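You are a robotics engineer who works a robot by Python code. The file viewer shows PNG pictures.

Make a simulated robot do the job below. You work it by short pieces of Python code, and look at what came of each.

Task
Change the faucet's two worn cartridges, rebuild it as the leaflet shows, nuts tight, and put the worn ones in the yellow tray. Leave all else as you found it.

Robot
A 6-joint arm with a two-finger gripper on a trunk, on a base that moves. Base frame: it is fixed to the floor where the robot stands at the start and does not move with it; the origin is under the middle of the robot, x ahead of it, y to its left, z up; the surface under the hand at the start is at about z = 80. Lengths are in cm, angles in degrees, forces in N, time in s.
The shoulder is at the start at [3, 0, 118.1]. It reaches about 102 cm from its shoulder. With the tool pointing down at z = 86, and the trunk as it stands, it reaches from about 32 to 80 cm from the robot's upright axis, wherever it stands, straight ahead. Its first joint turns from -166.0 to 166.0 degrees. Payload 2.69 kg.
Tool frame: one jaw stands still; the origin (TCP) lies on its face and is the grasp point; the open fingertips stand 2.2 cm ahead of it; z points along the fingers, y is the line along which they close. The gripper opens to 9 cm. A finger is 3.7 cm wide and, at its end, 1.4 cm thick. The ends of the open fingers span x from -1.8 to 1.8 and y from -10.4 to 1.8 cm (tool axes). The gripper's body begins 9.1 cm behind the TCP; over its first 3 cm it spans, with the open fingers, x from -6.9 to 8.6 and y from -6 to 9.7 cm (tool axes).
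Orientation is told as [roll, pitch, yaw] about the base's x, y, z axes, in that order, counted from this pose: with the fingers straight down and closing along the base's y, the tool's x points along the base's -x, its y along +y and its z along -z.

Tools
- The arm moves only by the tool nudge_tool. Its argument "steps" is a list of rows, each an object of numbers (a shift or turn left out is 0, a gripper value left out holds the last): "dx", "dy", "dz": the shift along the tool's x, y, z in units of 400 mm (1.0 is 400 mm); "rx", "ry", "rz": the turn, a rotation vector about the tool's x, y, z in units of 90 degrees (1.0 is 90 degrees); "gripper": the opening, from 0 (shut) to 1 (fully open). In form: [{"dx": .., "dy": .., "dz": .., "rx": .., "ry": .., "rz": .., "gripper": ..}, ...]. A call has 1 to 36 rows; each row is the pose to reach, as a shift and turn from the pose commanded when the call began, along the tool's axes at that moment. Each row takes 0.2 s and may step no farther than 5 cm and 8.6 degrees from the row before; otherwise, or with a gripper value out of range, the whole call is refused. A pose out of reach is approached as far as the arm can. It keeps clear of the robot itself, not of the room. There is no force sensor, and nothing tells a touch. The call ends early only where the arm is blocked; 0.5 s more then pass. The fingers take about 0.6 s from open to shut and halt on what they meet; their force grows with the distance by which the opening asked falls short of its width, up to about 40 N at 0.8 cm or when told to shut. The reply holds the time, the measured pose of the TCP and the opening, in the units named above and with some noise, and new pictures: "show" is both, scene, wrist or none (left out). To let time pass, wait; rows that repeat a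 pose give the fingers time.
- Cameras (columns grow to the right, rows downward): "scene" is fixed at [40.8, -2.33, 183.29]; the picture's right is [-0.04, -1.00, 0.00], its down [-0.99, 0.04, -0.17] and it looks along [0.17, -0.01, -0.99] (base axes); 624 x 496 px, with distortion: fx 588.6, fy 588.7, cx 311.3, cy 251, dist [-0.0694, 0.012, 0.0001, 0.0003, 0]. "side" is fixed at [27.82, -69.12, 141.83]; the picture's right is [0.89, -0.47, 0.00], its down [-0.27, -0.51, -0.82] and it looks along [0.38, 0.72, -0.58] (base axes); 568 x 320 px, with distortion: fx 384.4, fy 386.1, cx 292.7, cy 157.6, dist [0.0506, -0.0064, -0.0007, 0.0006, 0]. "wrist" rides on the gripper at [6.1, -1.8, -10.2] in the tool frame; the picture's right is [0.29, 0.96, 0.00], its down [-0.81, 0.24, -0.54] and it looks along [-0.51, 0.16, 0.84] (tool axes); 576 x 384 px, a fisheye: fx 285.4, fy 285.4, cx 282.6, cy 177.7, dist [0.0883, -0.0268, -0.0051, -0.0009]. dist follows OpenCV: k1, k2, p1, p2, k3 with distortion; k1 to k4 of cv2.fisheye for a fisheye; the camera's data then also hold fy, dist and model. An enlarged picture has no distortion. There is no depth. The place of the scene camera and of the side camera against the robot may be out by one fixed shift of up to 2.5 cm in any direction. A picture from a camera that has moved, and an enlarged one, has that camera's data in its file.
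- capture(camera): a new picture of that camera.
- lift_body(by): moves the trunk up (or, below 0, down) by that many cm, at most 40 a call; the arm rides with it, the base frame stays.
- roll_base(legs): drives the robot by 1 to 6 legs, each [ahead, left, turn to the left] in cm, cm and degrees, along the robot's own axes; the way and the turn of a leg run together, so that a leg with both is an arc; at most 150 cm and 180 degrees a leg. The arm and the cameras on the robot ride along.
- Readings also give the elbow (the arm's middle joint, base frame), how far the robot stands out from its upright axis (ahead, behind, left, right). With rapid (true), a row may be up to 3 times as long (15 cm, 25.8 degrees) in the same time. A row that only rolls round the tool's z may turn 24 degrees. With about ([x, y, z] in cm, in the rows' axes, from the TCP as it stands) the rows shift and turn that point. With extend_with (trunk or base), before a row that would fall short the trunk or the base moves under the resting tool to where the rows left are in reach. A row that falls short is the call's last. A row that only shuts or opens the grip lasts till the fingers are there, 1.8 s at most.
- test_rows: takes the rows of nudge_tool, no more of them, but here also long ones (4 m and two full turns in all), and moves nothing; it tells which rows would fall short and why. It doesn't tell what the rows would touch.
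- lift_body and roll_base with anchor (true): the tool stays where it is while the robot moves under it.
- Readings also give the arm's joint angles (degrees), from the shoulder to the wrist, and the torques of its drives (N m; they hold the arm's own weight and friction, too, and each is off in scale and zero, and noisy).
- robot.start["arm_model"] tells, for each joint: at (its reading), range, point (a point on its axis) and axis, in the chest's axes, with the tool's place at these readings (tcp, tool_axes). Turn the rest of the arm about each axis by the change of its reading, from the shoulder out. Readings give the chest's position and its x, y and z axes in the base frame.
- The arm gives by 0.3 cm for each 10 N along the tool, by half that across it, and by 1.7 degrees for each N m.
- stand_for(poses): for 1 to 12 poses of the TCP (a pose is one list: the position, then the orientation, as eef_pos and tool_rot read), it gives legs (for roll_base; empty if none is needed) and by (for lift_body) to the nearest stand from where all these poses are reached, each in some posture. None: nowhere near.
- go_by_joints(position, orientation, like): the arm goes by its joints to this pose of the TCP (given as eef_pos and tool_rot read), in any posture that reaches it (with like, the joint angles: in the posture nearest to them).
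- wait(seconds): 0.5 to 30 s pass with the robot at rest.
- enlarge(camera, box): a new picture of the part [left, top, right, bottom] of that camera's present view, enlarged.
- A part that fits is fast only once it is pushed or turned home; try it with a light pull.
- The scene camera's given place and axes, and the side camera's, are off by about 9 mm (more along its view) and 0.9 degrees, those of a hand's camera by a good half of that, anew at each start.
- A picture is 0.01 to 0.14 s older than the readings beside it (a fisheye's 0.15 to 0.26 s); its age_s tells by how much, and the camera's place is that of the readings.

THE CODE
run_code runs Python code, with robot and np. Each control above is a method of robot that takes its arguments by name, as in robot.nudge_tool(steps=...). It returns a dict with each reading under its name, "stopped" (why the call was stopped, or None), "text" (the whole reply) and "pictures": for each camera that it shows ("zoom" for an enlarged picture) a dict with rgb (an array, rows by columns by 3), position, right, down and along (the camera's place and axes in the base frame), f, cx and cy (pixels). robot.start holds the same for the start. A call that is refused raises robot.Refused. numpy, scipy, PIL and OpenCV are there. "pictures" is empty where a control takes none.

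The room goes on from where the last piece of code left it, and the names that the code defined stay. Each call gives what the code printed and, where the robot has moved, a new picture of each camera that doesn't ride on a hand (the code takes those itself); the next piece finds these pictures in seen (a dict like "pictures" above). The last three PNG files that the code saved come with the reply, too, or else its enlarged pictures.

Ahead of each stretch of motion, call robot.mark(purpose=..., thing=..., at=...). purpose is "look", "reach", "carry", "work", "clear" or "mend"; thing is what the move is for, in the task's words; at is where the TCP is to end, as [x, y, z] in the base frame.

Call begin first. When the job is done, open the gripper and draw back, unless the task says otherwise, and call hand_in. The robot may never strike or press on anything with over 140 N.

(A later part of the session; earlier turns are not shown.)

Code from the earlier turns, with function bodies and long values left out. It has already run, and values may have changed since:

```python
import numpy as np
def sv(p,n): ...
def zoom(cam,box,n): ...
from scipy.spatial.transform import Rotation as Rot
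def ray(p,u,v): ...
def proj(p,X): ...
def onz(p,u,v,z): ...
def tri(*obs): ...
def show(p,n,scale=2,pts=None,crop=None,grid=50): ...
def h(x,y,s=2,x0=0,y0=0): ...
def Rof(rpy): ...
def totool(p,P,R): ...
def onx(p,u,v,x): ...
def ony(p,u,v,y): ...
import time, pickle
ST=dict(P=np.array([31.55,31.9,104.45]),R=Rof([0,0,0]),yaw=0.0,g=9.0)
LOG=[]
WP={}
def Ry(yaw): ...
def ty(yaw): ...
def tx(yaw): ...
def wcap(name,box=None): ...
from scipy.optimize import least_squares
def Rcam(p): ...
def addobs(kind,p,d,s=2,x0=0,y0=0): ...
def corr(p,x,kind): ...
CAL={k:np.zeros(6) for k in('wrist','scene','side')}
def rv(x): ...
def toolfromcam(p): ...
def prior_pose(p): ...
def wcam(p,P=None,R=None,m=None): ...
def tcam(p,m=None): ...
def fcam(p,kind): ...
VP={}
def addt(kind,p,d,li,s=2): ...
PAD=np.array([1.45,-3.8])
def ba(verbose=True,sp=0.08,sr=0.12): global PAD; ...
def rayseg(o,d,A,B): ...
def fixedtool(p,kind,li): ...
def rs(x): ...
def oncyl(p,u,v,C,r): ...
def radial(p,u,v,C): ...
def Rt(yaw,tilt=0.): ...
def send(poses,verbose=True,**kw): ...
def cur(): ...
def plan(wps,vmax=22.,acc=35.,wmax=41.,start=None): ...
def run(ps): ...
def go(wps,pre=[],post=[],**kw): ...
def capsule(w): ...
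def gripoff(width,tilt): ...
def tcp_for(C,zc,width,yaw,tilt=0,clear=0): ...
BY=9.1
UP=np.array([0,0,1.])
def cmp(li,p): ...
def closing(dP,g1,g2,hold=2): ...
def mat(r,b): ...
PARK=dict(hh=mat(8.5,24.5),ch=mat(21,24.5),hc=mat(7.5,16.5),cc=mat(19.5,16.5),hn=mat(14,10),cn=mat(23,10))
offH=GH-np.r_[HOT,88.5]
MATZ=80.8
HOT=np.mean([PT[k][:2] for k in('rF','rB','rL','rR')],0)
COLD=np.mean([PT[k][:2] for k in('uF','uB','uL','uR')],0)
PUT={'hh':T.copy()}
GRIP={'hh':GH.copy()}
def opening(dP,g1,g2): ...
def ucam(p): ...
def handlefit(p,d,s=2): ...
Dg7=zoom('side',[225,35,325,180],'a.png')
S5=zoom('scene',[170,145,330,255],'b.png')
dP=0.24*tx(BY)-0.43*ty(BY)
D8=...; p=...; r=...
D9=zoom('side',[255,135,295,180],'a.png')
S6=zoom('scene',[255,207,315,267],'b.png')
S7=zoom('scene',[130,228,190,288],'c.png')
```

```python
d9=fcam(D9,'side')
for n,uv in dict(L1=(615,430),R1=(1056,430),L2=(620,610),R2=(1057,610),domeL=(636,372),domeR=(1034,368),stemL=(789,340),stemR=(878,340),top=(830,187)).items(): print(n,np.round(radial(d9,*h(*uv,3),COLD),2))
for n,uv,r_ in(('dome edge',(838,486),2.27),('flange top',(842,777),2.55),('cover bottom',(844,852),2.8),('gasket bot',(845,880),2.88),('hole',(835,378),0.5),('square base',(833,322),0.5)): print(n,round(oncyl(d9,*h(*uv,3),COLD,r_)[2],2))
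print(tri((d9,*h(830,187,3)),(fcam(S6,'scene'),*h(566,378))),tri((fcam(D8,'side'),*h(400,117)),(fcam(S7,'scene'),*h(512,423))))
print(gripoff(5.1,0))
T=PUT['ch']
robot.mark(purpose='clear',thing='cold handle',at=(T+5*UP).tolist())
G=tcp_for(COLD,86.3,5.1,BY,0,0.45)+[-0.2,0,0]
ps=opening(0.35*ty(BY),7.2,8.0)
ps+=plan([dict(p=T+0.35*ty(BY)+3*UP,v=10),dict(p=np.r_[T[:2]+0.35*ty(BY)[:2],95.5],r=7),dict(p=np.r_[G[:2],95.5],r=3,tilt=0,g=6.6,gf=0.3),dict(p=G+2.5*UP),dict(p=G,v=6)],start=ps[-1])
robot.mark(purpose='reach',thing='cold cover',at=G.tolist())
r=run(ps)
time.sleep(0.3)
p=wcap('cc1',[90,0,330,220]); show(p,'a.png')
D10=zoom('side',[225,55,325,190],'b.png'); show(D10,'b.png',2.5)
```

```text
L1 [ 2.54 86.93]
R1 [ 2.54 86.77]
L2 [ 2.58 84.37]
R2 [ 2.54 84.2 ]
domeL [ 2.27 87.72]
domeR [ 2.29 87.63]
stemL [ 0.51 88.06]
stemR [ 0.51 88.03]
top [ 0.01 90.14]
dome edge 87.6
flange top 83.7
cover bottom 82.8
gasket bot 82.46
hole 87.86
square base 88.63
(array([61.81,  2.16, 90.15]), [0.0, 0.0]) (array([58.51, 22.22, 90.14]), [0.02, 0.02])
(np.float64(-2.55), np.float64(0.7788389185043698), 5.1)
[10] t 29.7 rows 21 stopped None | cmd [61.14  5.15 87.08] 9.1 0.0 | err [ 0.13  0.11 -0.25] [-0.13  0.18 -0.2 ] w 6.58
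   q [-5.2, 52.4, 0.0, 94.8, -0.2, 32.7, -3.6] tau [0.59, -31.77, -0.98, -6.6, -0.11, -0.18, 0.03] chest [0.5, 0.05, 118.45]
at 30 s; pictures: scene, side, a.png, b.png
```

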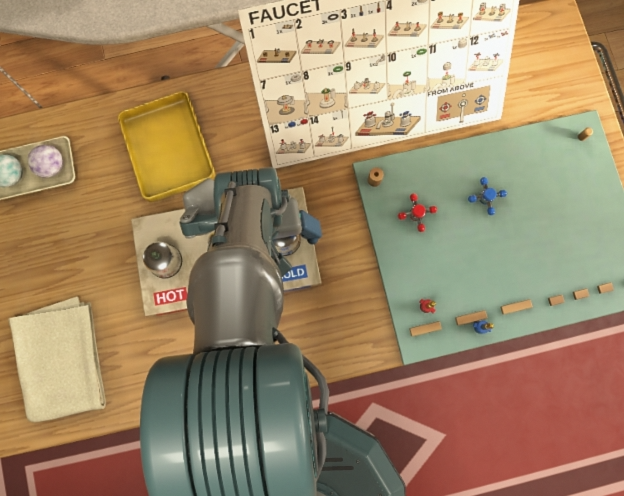

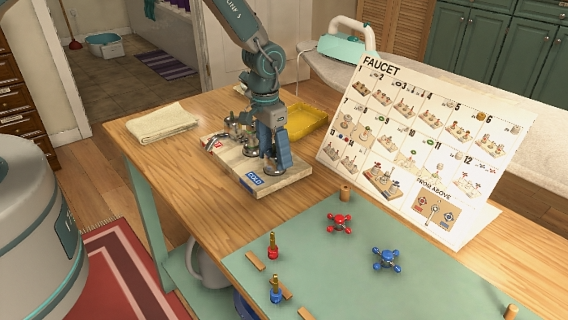

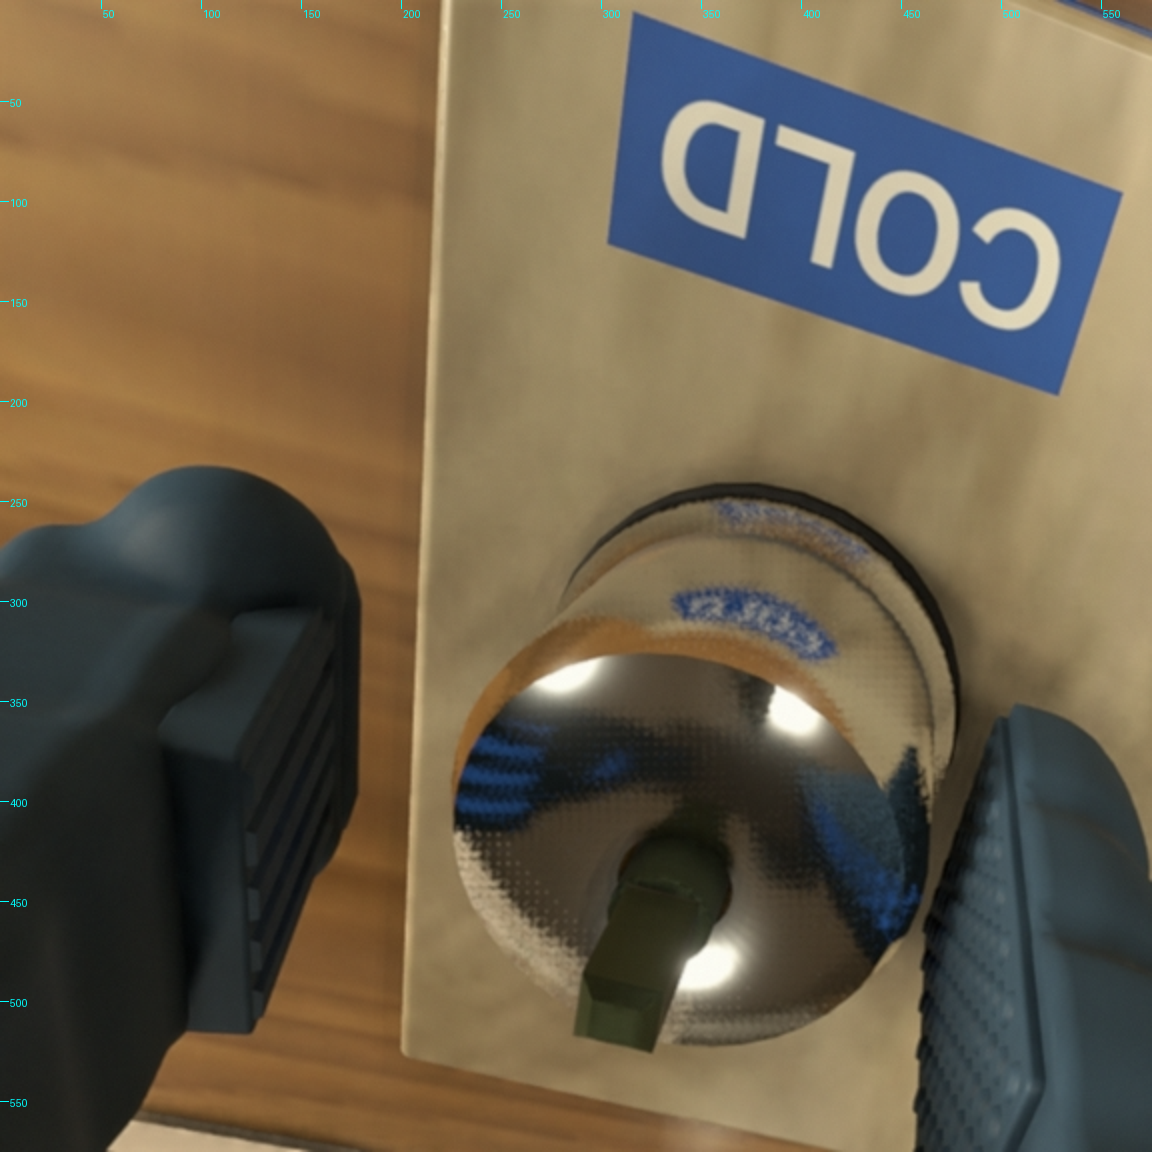

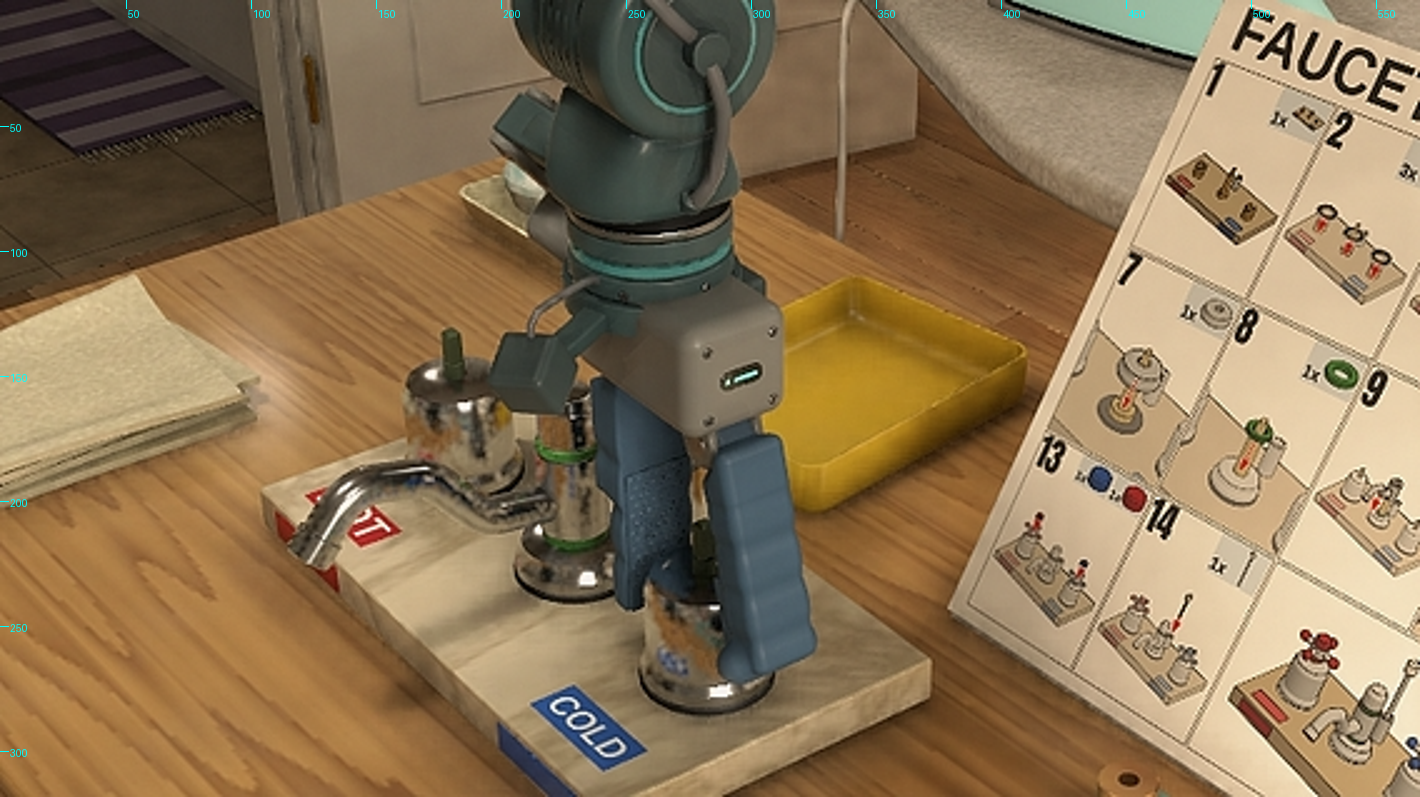

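```python
addobs('wrist',WP['c1z'],dict(cFL=(980,126),cBL=(936,301),cBR=(542,168),bBR=(372,931),uF=(671,513),uR=(358,706),uL=(876,813),uC=(608,838)))
addobs('wrist',WP['cc1'],dict(cFR=(633,11),cFL=(1123,193),cBL=(1059,396),cBR=(608,243),bBR=(402,1054),uS=(616,1026)))
addobs('side',D9,dict(uS=(830,187),cFL=(206,835),cBL=(364,767),bBR=(1645,678)),s=3);addobs('scene',S6,dict(uS=(566,378),cBR=(961,952)))
addobs('side',D8,dict(rS=(400,117)));addobs('scene',S7,dict(rS=(512,423),hBR=(1056,971)))
PT=ba(False);print(CAL,PAD)
for k in PT:
    if k[0] in 'rubhc' : print(k,PT[k],end='; ')
from scipy.ndimage import map_coordinates, gaussian_filter
def edges(img,uv,nrm,rng,sign=0,sig=1.0):
    s=np.arange(-rng,rng+.01,0.5)
    Q=uv[:,None,:]+nrm[:,None,:]*s[None,:,None]
    H,W=img.shape[:2]
    ok=(Q[...,0].min(1)>1)&(Q[...,0].max(1)<W-2)&(Q[...,1].min(1)>1)&(Q[...,1].max(1)<H-2)
    if img.ndim==2: img=img[...,None]
    V=np.stack([map_coordinates(gaussian_filter(img[...,c],sig),[Q[...,1],Q[...,0]],order=1,mode='nearest') for c in range(img.shape[2])],-1)
    g=np.gradient(V,axis=1)*2
    g=g[...,0]*sign if sign else np.linalg.norm(g,axis=-1)
    i=np.clip(np.argmax(g,1),1,len(s)-2);j=np.arange(len(uv))
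    a,b,c=g[j,i-1],g[j,i],g[j,i+1];d=np.clip((a-c)/(2*(a-2*b+c)-1e-9),-1,1)
    return s[i]+d*.5,b*ok
def locate(p,side,use_edges=True,dbg=None):
    """tool pose from the label (and the board's edges)"""
    P0,R0_=prior_pose(p); k=side[0]
    C=np.array([PT[k+n] for n in('FL','FR','BR','BL')]); ts=np.linspace(.08,.92,22)[:,None]
    X=np.concatenate([C[i]+(C[(i+1)%4]-C[i])*ts for i in range(4)]);cen=C.mean(0)
    Nn=np.concatenate([np.tile((lambda n:n/np.linalg.norm(n))((C[i]+C[(i+1)%4])/2-cen),(len(ts),1)) for i in range(4)])
    Tn=np.cross(Nn,UP)
    im=np.asarray(p['rgb']).astype(float); ch=(im[...,0]-im[...,1]) if k=='h' else (im[...,2]-im[...,0])
    x=np.zeros(6)
    cam=lambda x:wcam(p,P0+x[:3],R0_@rv(x[3:]))
    for rng in(16,8,3):
        q=cam(x);uv=proj(q,X);t=proj(q,X+Tn*.05)-uv;n=np.stack([t[:,1],-t[:,0]],1);n/=np.linalg.norm(n,axis=1)[:,None]
        n*=np.sign(np.sum(n*(proj(q,X+Nn*.05)-uv),1))[:,None]
        # outermost falling edge
        d,g=edges(ch,uv+n*(rng*.5 if rng>3 else 0),n,rng,-1); d=d+(rng*.5 if rng>3 else 0)
        ok=g>0.45*np.percentile(g[g>0],75); tg=uv+n*d[:,None]
        f=lambda x:np.r_[np.sum((proj(cam(x),X[ok])-tg[ok])*n[ok],1)/1.5,x[:3]/0.4,x[3:]/0.08]
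        s=least_squares(f,x,loss='cauchy',f_scale=1.0 if rng==3 else 3);x=s.x
    e=s.fun[:ok.sum()]*1.5
    if dbg: show(p,dbg,2,pts=proj(cam(x),X[ok]))
    P,R=P0+x[:3],R0_@rv(x[3:]); VP[p['li']]=(P,R)
    L=LOG[p['li']]; C0=HOT if k=='h' else COLD
    a=Ry(L['yaw']).T@(np.r_[C0,P[2]]-P)
    print(f"locate[{p['li']}] n={ok.sum()} med={np.median(abs(e)):.2f} true-cmd",P-L['P'],Rot.from_matrix(R@L['R'].T).as_rotvec(degrees=True),'axis in tool',a[:2],'z',round(P[2],2))
    return P,R
HOT=np.mean([PT[k][:2] for k in('rF','rB','rL','rR','rS')],0);COLD=np.mean([PT[k][:2] for k in('uF','uB','uL','uR','uS')],0);print('\n',HOT,COLD)
for nm,sd_ in(('h1z','hot'),('h2z','hot'),('h3z','hot'),('h4z','hot'),('c1z','cold'),('c2z','cold'),('cc1','cold')):
    li=WP[nm]['li']
    if li in VP: print('ba',VP[li][0]-LOG[li]['P'],end=' ')
    locate(WP[nm],sd_)
```

```text
{'wrist': array([-0.13, -0.06,  0.12,  0.13, -0.09, -0.38]), 'scene': array([ 1.76,  0.06, -3.37,  0.32, -0.29, -0.77]), 'side': array([ 0.96,  0.5 , -1.21,  0.44,  0.54, -0.13])} [ 1.51 -4.49]
bBL [66.02 28.26 82.42]; bBR [70.83 -1.19 82.38]; bFL [49.49 25.5  82.36]; bFR [54.32 -3.87 82.37]; cBL [56.54  4.14 82.44]; cBR [57.43 -1.35 82.45]; cFL [54.39  3.79 82.42]; cFR [55.29 -1.7  82.43]; hBL [53.24 24.2  82.43]; hBR [54.14 18.67 82.44]; hFL [51.09 23.85 82.41]; hFR [51.99 18.32 82.46]; rB [61.25 22.67 89.76]; rC [58.51 22.19 91.31]; rF [55.81 21.75 89.7 ]; rL [58.03 24.92 89.78]; rR [58.93 19.49 89.78]; rS [58.53 22.21 90.13]; uB [64.55  2.61 89.73]; uC [61.77  2.16 91.4 ]; uF [59.11  1.73 89.71]; uL [61.34  4.87 89.72]; uR [62.24 -0.55 89.73]; uS [61.82  2.18 90.11]; 
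 [58.51 22.21] [61.81  2.17]
ba [ 0.15 -0.09 -0.14] locate[0] n=88 med=0.14 true-cmd [ 0.15 -0.05 -0.15] [-0.1  -0.08 -0.18] axis in tool [-1.33 -4.24] z 99.35
ba [-0.02 -0.06  0.08] locate[1] n=88 med=0.13 true-cmd [-0.03 -0.06  0.11] [-0.12  0.09 -0.21] axis in tool [-0.01 -3.5 ] z 91.23
ba [ 0.04  0.03 -0.1 ] locate[2] n=88 med=0.13 true-cmd [ 0.02  0.01 -0.14] [-0.24  0.19 -0.22] axis in tool [ 0.05 -3.26] z 90.98
ba [-0.01 -0.09 -0.22] locate[3] n=88 med=0.10 true-cmd [-0.   -0.09 -0.31] [-0.17  0.23 -0.23] axis in tool [ 0.01 -3.17] z 93.82
ba [ 0.25  0.13 -0.15] locate[7] n=80 med=0.17 true-cmd [ 0.24  0.11 -0.21] [-0.18  0.29 -0.22] axis in tool [ 0.3 -3.7] z 90.91
locate[8] n=88 med=0.15 true-cmd [ 0.26  0.09 -0.19] [-0.18 -0.2  -0.15] axis in tool [ 0.07 -3.24] z 90.94
ba [ 0.1  -0.08  0.04] locate[10] n=88 med=0.25 true-cmd [ 0.1  -0.07  0.07] [-0.13  0.17 -0.2 ] axis in tool [-0.1  -2.96] z 87.15
at 30 s; pictures: none, as the robot has not moved
```

```python
dP=-0.10*tx(BY)-0.47*ty(BY)
robot.mark(purpose='work',thing='cold cover',at=(ST['P']+dP+9*UP).tolist())
r=run(closing(dP,5.3,4.0))
GRIP['cc']=ST['P'].copy()
p=wcap('cc2',[90,0,330,220]); show(p,'a.png',1.5); P,R=locate(p,'cold'); 
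HELD={'cc':(P.copy(),R.copy())}
if 4.6<r['width']<5.2:
    G=GRIP['cc'];T=np.r_[PARK['cc'],MATZ+(P[2]-82.8)-0.08]+2.47*ty(BY); PUT['cc']=T.copy()
    robot.mark(purpose='carry',thing='cold cover',at=T.tolist())
    r=go([dict(p=G+2.5*UP,v=4),dict(p=G+8*UP,v=12),dict(p=G+11*UP,r=2.5),dict(p=np.r_[T[:2],96],r=7),dict(p=T+1.2*UP),dict(p=T,v=3)])
    time.sleep(0.3)
    p=wcap('cc3',[90,0,330,220]); show(p,'b.png',1.5)
    D11=zoom('side',[255,135,295,180],'c.png'); show(D11,'c.png',3)
```

```text
[11] t 31.3 rows 5 stopped None | cmd [61.32  4.7  87.08] 9.1 0.0 | err [-0.01  0.16 -0.05] [-0.15  0.28 -0.2 ] w 5.22
   q [-4.7, 52.4, 0.0, 94.6, -0.2, 33.1, -4.2] tau [2.15, -30.6, -1.12, -7.31, -0.45, -0.65, -0.02] chest [0.39, 0.09, 118.51]
locate[11] n=85 med=0.23 true-cmd [-0.02  0.04 -0.26] [-0.16  0.28 -0.1 ] axis in tool [-0.1  -2.62] z 86.82
at 31 s; pictures: scene, side, a.png
```

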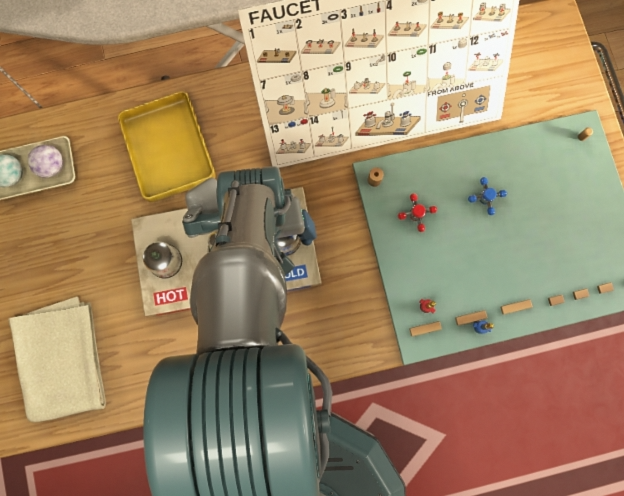

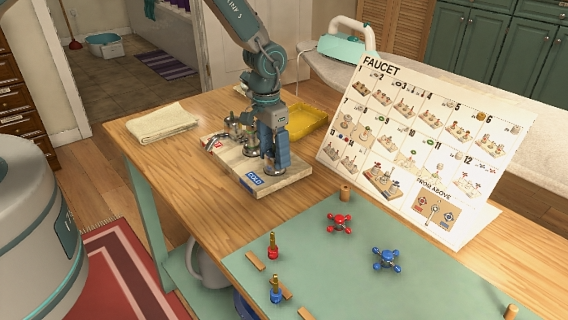

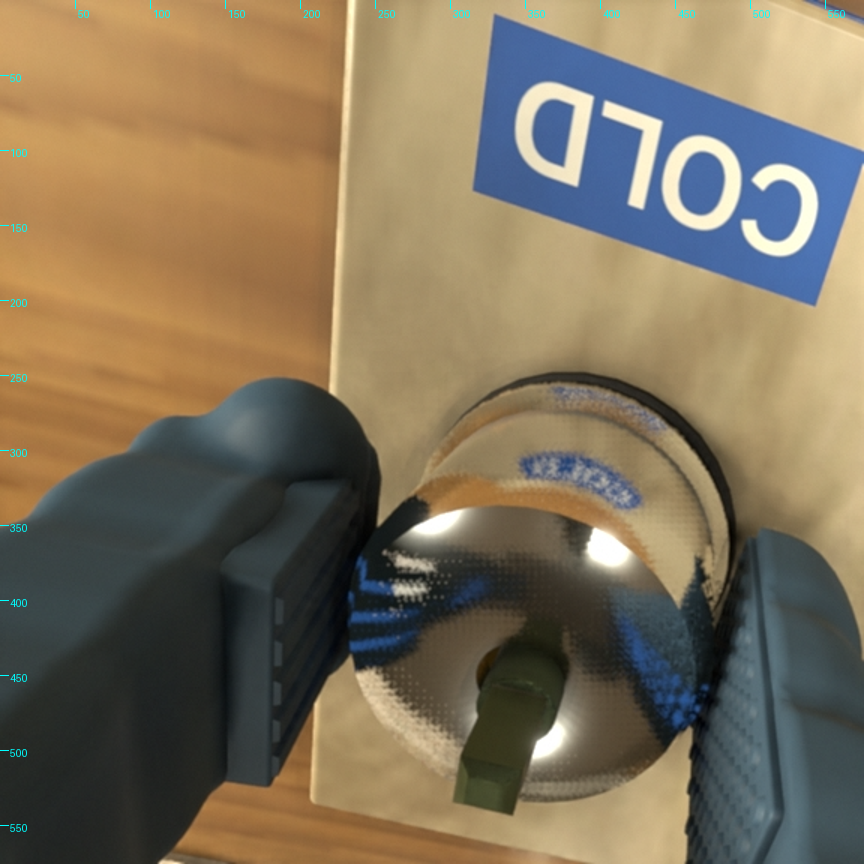

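```python
G=GRIP['cc'];T=np.r_[PARK['cc'],MATZ+(P[2]-82.8)]+2.62*ty(BY); PUT['cc']=T.copy()
robot.mark(purpose='carry',thing='cold cover',at=T.tolist())
r=go([dict(p=G+2.5*UP,v=4),dict(p=G+8*UP,v=12),dict(p=G+11*UP,r=2.5),dict(p=np.r_[T[:2],96],r=7),dict(p=T+1.2*UP),dict(p=T,v=3)])
time.sleep(0.3)
p=wcap('cc3',[90,0,330,220]); show(p,'a.png',1.5)
D11=zoom('side',[255,135,295,180],'b.png'); show(D11,'b.png',3)
D12=zoom('side',[310,220,420,310],'c.png'); show(D12,'c.png',2)
```

```text
[12] t 35.8 rows 21 stopped None | cmd [ 60.1  -30.49  84.82] 9.1 0.0 | err [0.04 0.08 0.21] [-0.11  0.08 -0.2 ] w 5.22
   q [28.0, 60.7, 0.0, 79.0, -0.2, 40.2, -36.9] tau [0.66, -29.72, -1.13, -6.65, -0.03, -0.4, 0.09] chest [0.34, -0.23, 118.48]
at 36 s; pictures: scene, side, a.png, b.png, c.png
```

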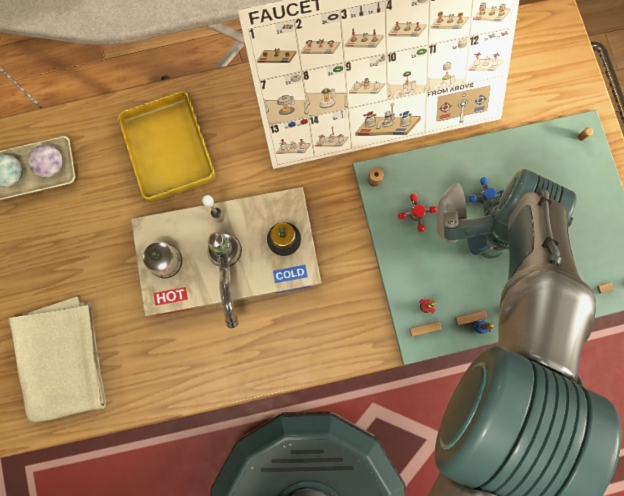

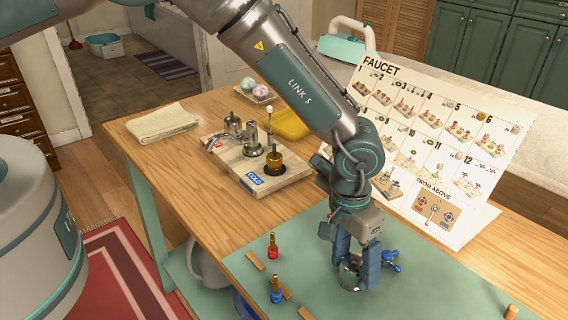

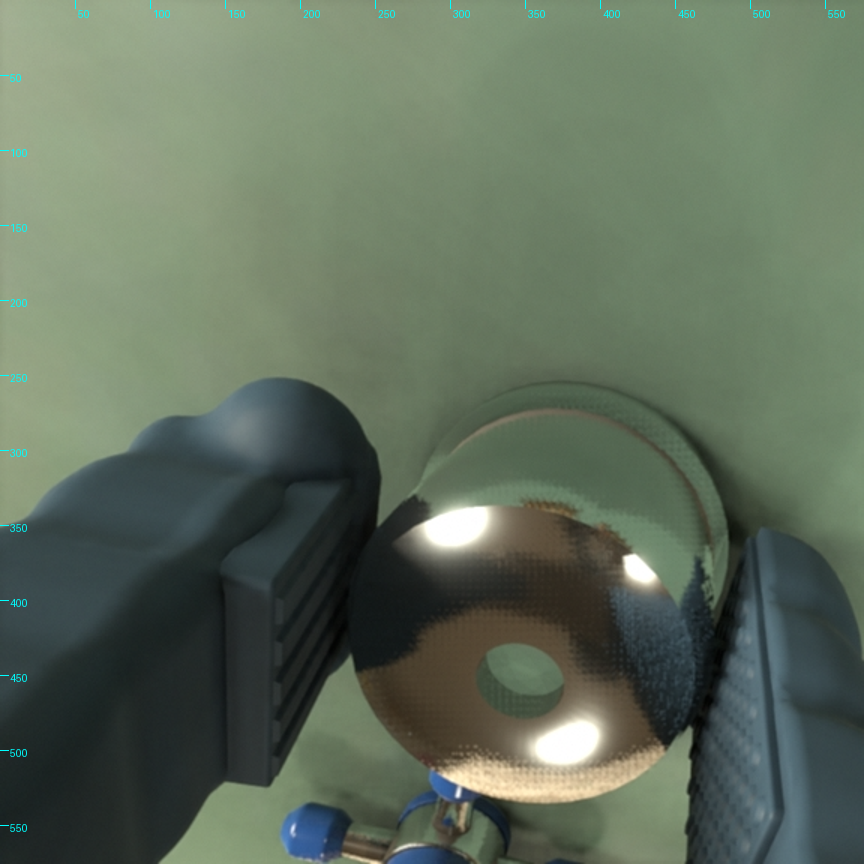

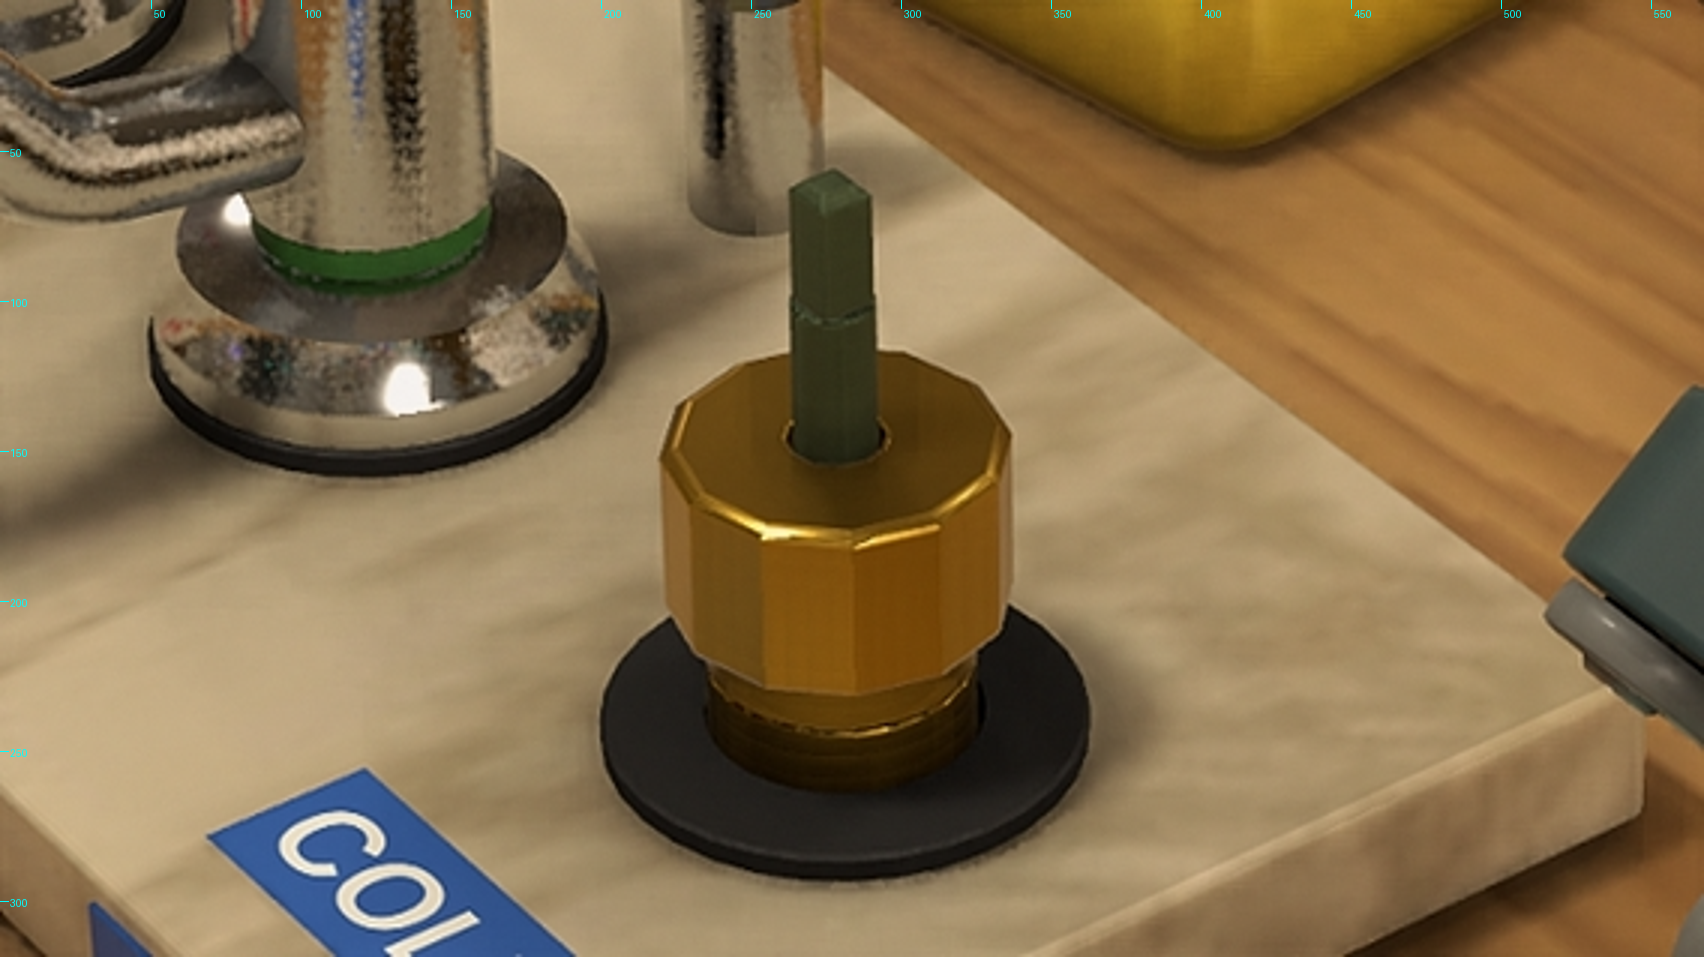

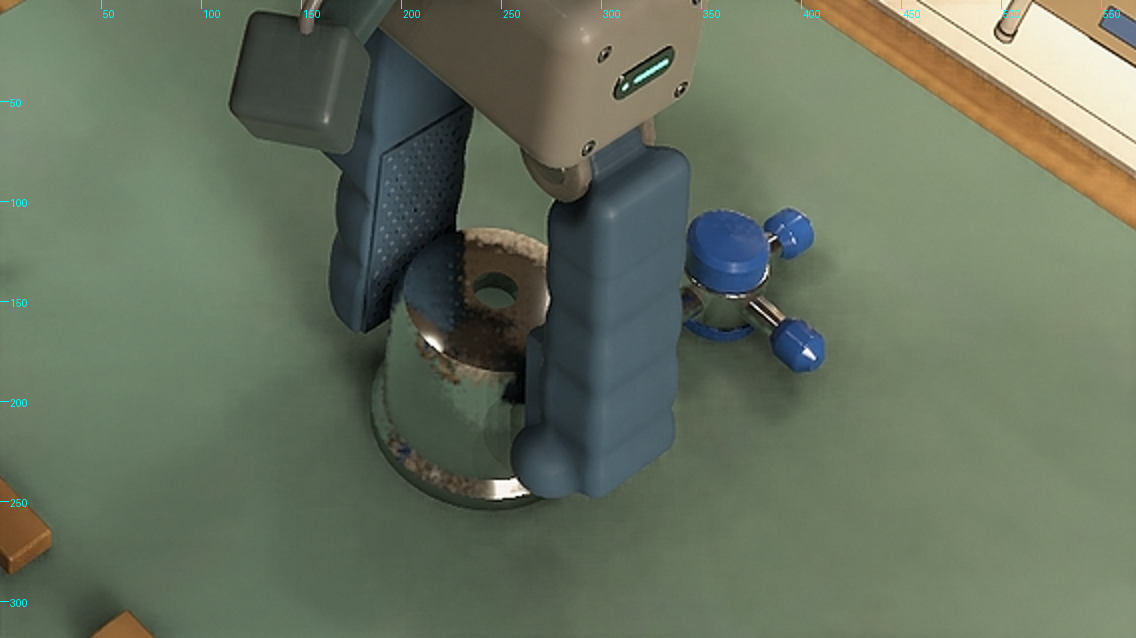

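```python
T=PUT['cc']
G=tcp_for(HOT,86.3,5.25,BY,0,0.45)+[-0.05,0.05,0]
robot.mark(purpose='clear',thing='cold cover',at=(T+6*UP).tolist())
ps=opening(0.4*ty(BY),5.7,6.7)
ps+=plan([dict(p=T+0.4*ty(BY)+4.5*UP,v=12),dict(p=np.r_[T[:2]+0.4*ty(BY)[:2],97],r=7),dict(p=np.r_[G[:2]+[-1.5,-6],98.5],r=4),dict(p=np.r_[G[:2],96],r=2.5),dict(p=G+2.5*UP),dict(p=G,v=6)],start=ps[-1])
robot.mark(purpose='reach',thing='hot cover',at=G.tolist())
r=run(ps)
time.sleep(0.3)
p=wcap('hc1',[90,0,330,220]); show(p,'a.png',1.5); P,R=locate(p,'hot')
S8=zoom('scene',[255,207,315,267],'b.png'); show(S8,'b.png')
```

```text
[13] t 41.8 rows 26 stopped None | cmd [57.98 25.29 87.06] 9.1 0.0 | err [ 0.02 -0.09 -0.15] [-0.13  0.18 -0.1 ] w 6.72
   q [-24.7, 54.1, 0.0, 90.5, -0.1, 35.4, 15.7] tau [0.55, -31.48, -0.79, -7.09, 0.03, -0.22, 0.04] chest [0.48, 0.18, 118.54]
locate[13] n=88 med=0.21 true-cmd [ 0.   -0.12  0.14] [-0.14  0.18 -0.08] axis in tool [-0.06 -3.01] z 87.19
at 42 s; pictures: scene, side, a.png, b.png
```

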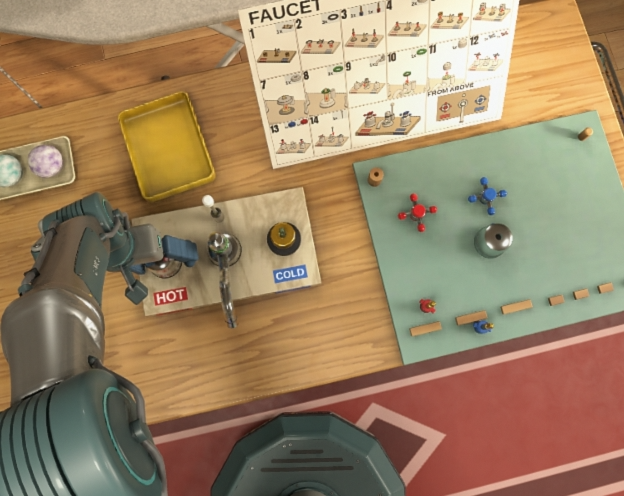

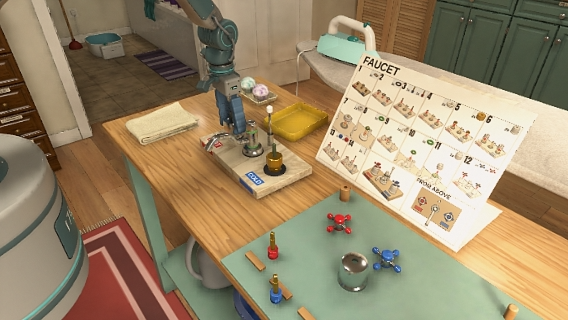

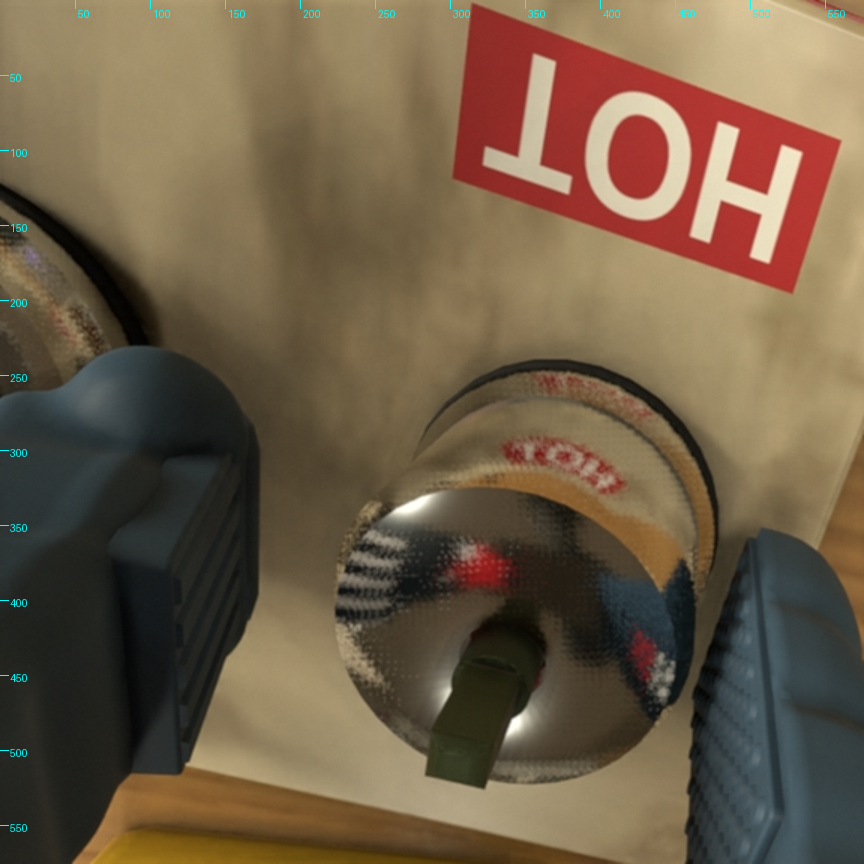

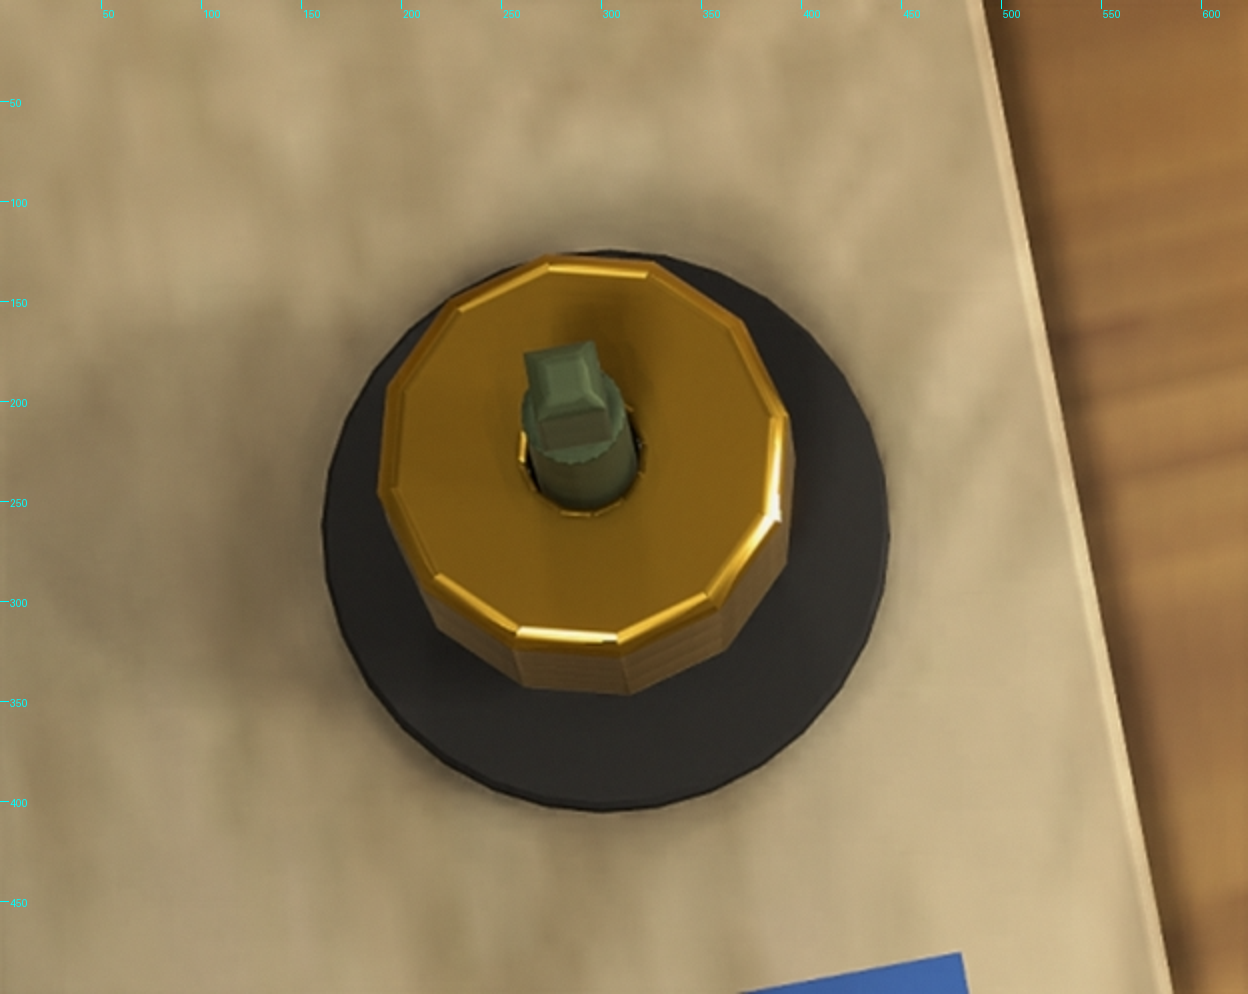

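```python
dP=-0.06*tx(BY)-0.35*ty(BY)
robot.mark(purpose='work',thing='hot cover',at=(ST['P']+dP+9*UP).tolist())
r=run(closing(dP,5.5,4.2))
GRIP['hc']=ST['P'].copy()
p=wcap('hc2',[90,0,330,220]); show(p,'a.png',1.5); P,R=locate(p,'hot'); HELD['hc']=(P.copy(),R.copy())
if 4.8<r['width']<5.4:
    G=GRIP['hc'];T=np.r_[PARK['hc'],MATZ+(P[2]-82.8)+0.05]+2.62*ty(BY); PUT['hc']=T.copy()
    robot.mark(purpose='carry',thing='hot cover',at=T.tolist())
    r=go([dict(p=G+2.5*UP,v=4),dict(p=G+8*UP,v=12),dict(p=np.r_[G[:2],98.5],r=3),dict(p=np.r_[T[:2],98],r=8),dict(p=T+1.2*UP),dict(p=T,v=3)])
    time.sleep(0.3)
    p=wcap('hc3',[90,0,330,220]); show(p,'b.png',1.5)
    S9=zoom('scene',[130,228,190,288],'c.png'); show(S9,'c.png')
    D13=robot.enlarge(camera='side',box=[215,105,255,150])['pictures']['zoom']
```

```text
[14] t 43.1 rows 5 stopped None | cmd [58.09 24.96 87.06] 9.1 0.0 | err [-0.01  0.11 -0.09] [-0.15  0.28 -0.1 ] w 5.27
   q [-24.4, 54.2, 0.0, 90.3, -0.1, 35.6, 15.5] tau [0.6, -32.29, -1.1, -7.46, 0.11, -0.21, -0.02] chest [0.48, 0.17, 118.54]
locate[14] n=87 med=0.22 true-cmd [-0.01 -0.03 -0.21] [-0.2   0.24 -0.03] axis in tool [-0.   -2.75] z 86.85
[15] t 48.1 rows 23 stopped None | cmd [ 57.64 -18.74  84.9 ] 9.1 0.0 | err [-0.03 -0.24  0.11] [-0.03  0.2  -0.1 ] w 5.27
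   q [19.0, 54.1, 0.0, 95.5, -0.2, 30.4, -27.9] tau [0.24, -31.27, -0.95, -6.31, -0.02, 0.07, 0.07] chest [0.49, -0.14, 118.57]
at 48 s; pictures: scene, side, a.png, b.png, c.png
```

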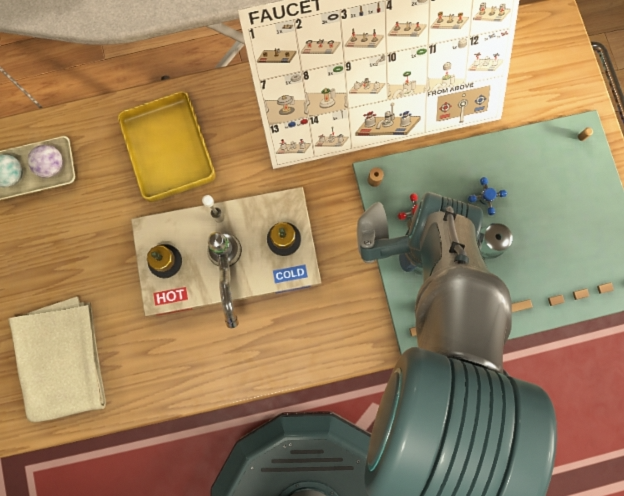

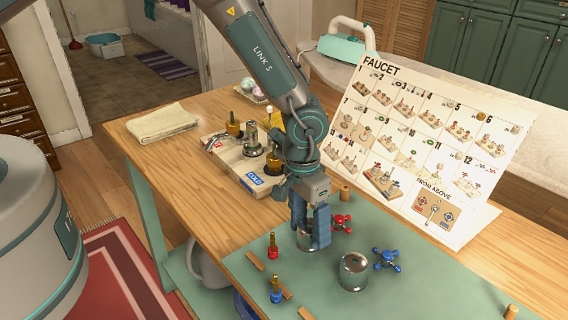

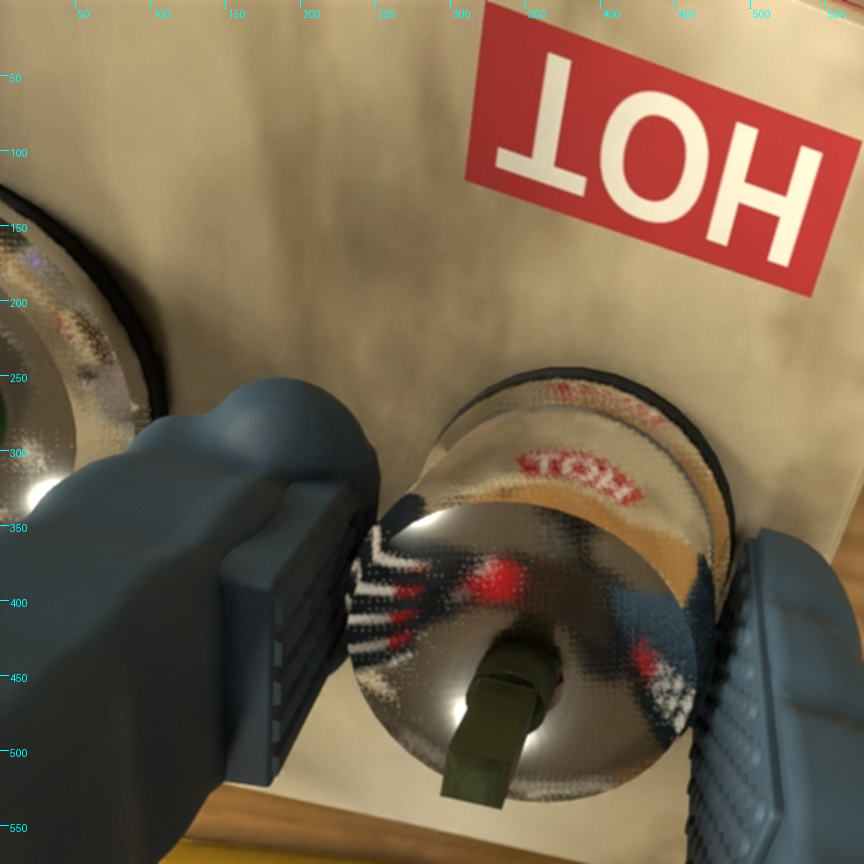

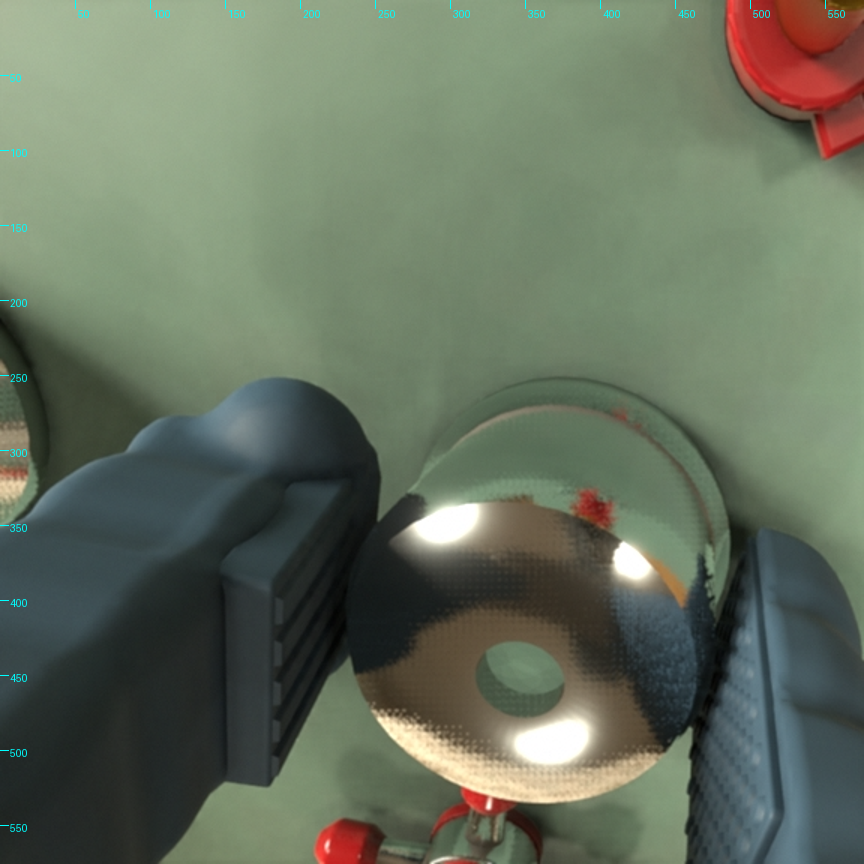

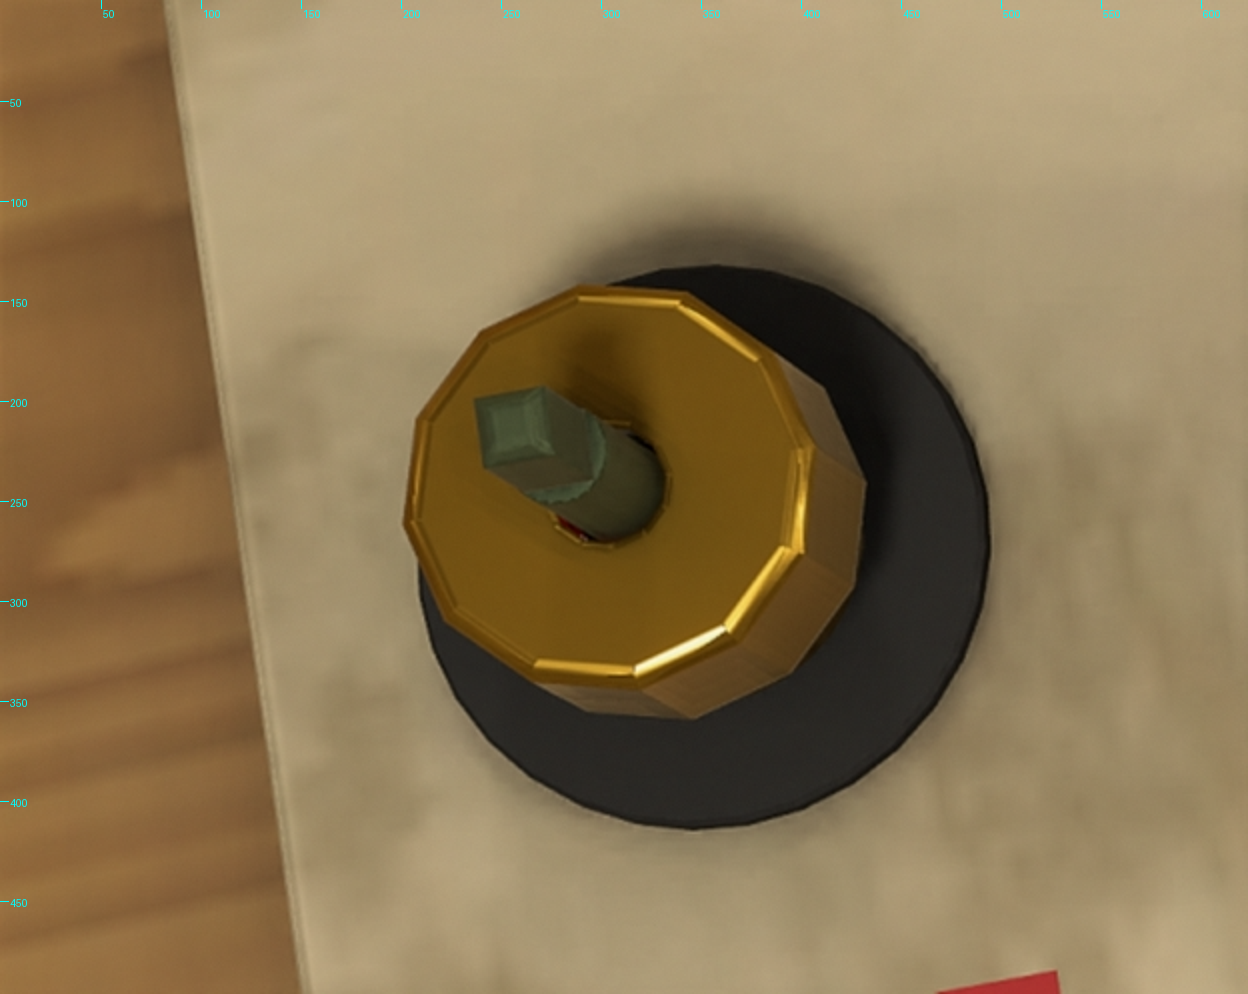

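```python
d11=fcam(D11,'side')
for n,uv in dict(L=(661,462),R=(1011,436),vL=(708,700),vR=(979,690)).items(): print(n,np.round(radial(d11,*h(*uv,3),COLD),2))
for n,uv,r_ in(('top',(855,538),1.92),('side top',(855,549),2.02),('bottom',(857,695),2.02),('gasket',(845,792),1.58)): print(n,round(oncyl(d11,*h(*uv,3),COLD,r_)[2],2))
def poly(p,pts,z,s=2):
    X=np.array([onz(p,*h(*q,s),z)[:2] for q in pts]);
    f=least_squares(lambda x:np.linalg.norm(X-x[:2],axis=1)-x[2],np.r_[X.mean(0),2]).x
    a=np.arctan2(*(X-f[:2]).T[::-1]);ph=np.degrees(np.angle(np.exp(12j*a).mean()))/12
    return f,'vertex',round(ph,1),'flat',round((ph+15+15)%30-15,1)
print(poly(fcam(S8,'scene'),[(547,255),(655,261),(742,319),(787,415),(780,523),(718,607),(620,650),(515,642),(425,585),(378,490),(386,385),(448,298)],86.8))
print(poly(fcam(S9,'scene'),[(582,285),(688,291),(772,350),(815,447),(804,553),(739,640),(640,688),(532,680),(447,620),(403,523),(416,418),(482,331)],86.8))
for step in(15,22):
    rows=[dict(rz=-step*(i+1)/90,dz=-0.0002*(i+1)) for i in range(4)]
    try: print(step,robot.test_rows(steps=rows,about=[0,-2,0])['text'])
    except Exception as e: print(step,'ERR',e)
for C,yw in((COLD,-155.9),(COLD,170),(HOT,-140),(HOT,188)):
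    ps=[(np.r_[ST['P'][:2],98],BY,0,5),(np.r_[C,98],BY,0,5),(np.r_[C,98]+2*ty((yw+BY)/2),(yw+BY)/2,0,5),(np.r_[C,87]+2*ty(yw),yw,0,5)]
    print(yw,send(ps,test=True)['text'])
```

```text
L [ 2.02 86.43]
R [ 2.03 86.67]
vL [ 1.58 82.98]
vR [ 1.62 83.03]
top 86.6
side top 86.52
bottom 84.46
gasket 82.74
(array([61.79,  2.17,  2.03]), 'vertex', np.float64(9.3), 'flat', np.float64(-5.7))
(array([58.49, 22.15,  2.03]), 'vertex', np.float64(9.4), 'flat', np.float64(-5.6))
15 every row is in reach
22 every row is in reach
-155.9 every row is in reach
170 every row is in reach
-140 every row is in reach
188 every row is in reach
at 48 s; pictures: scene, side
```

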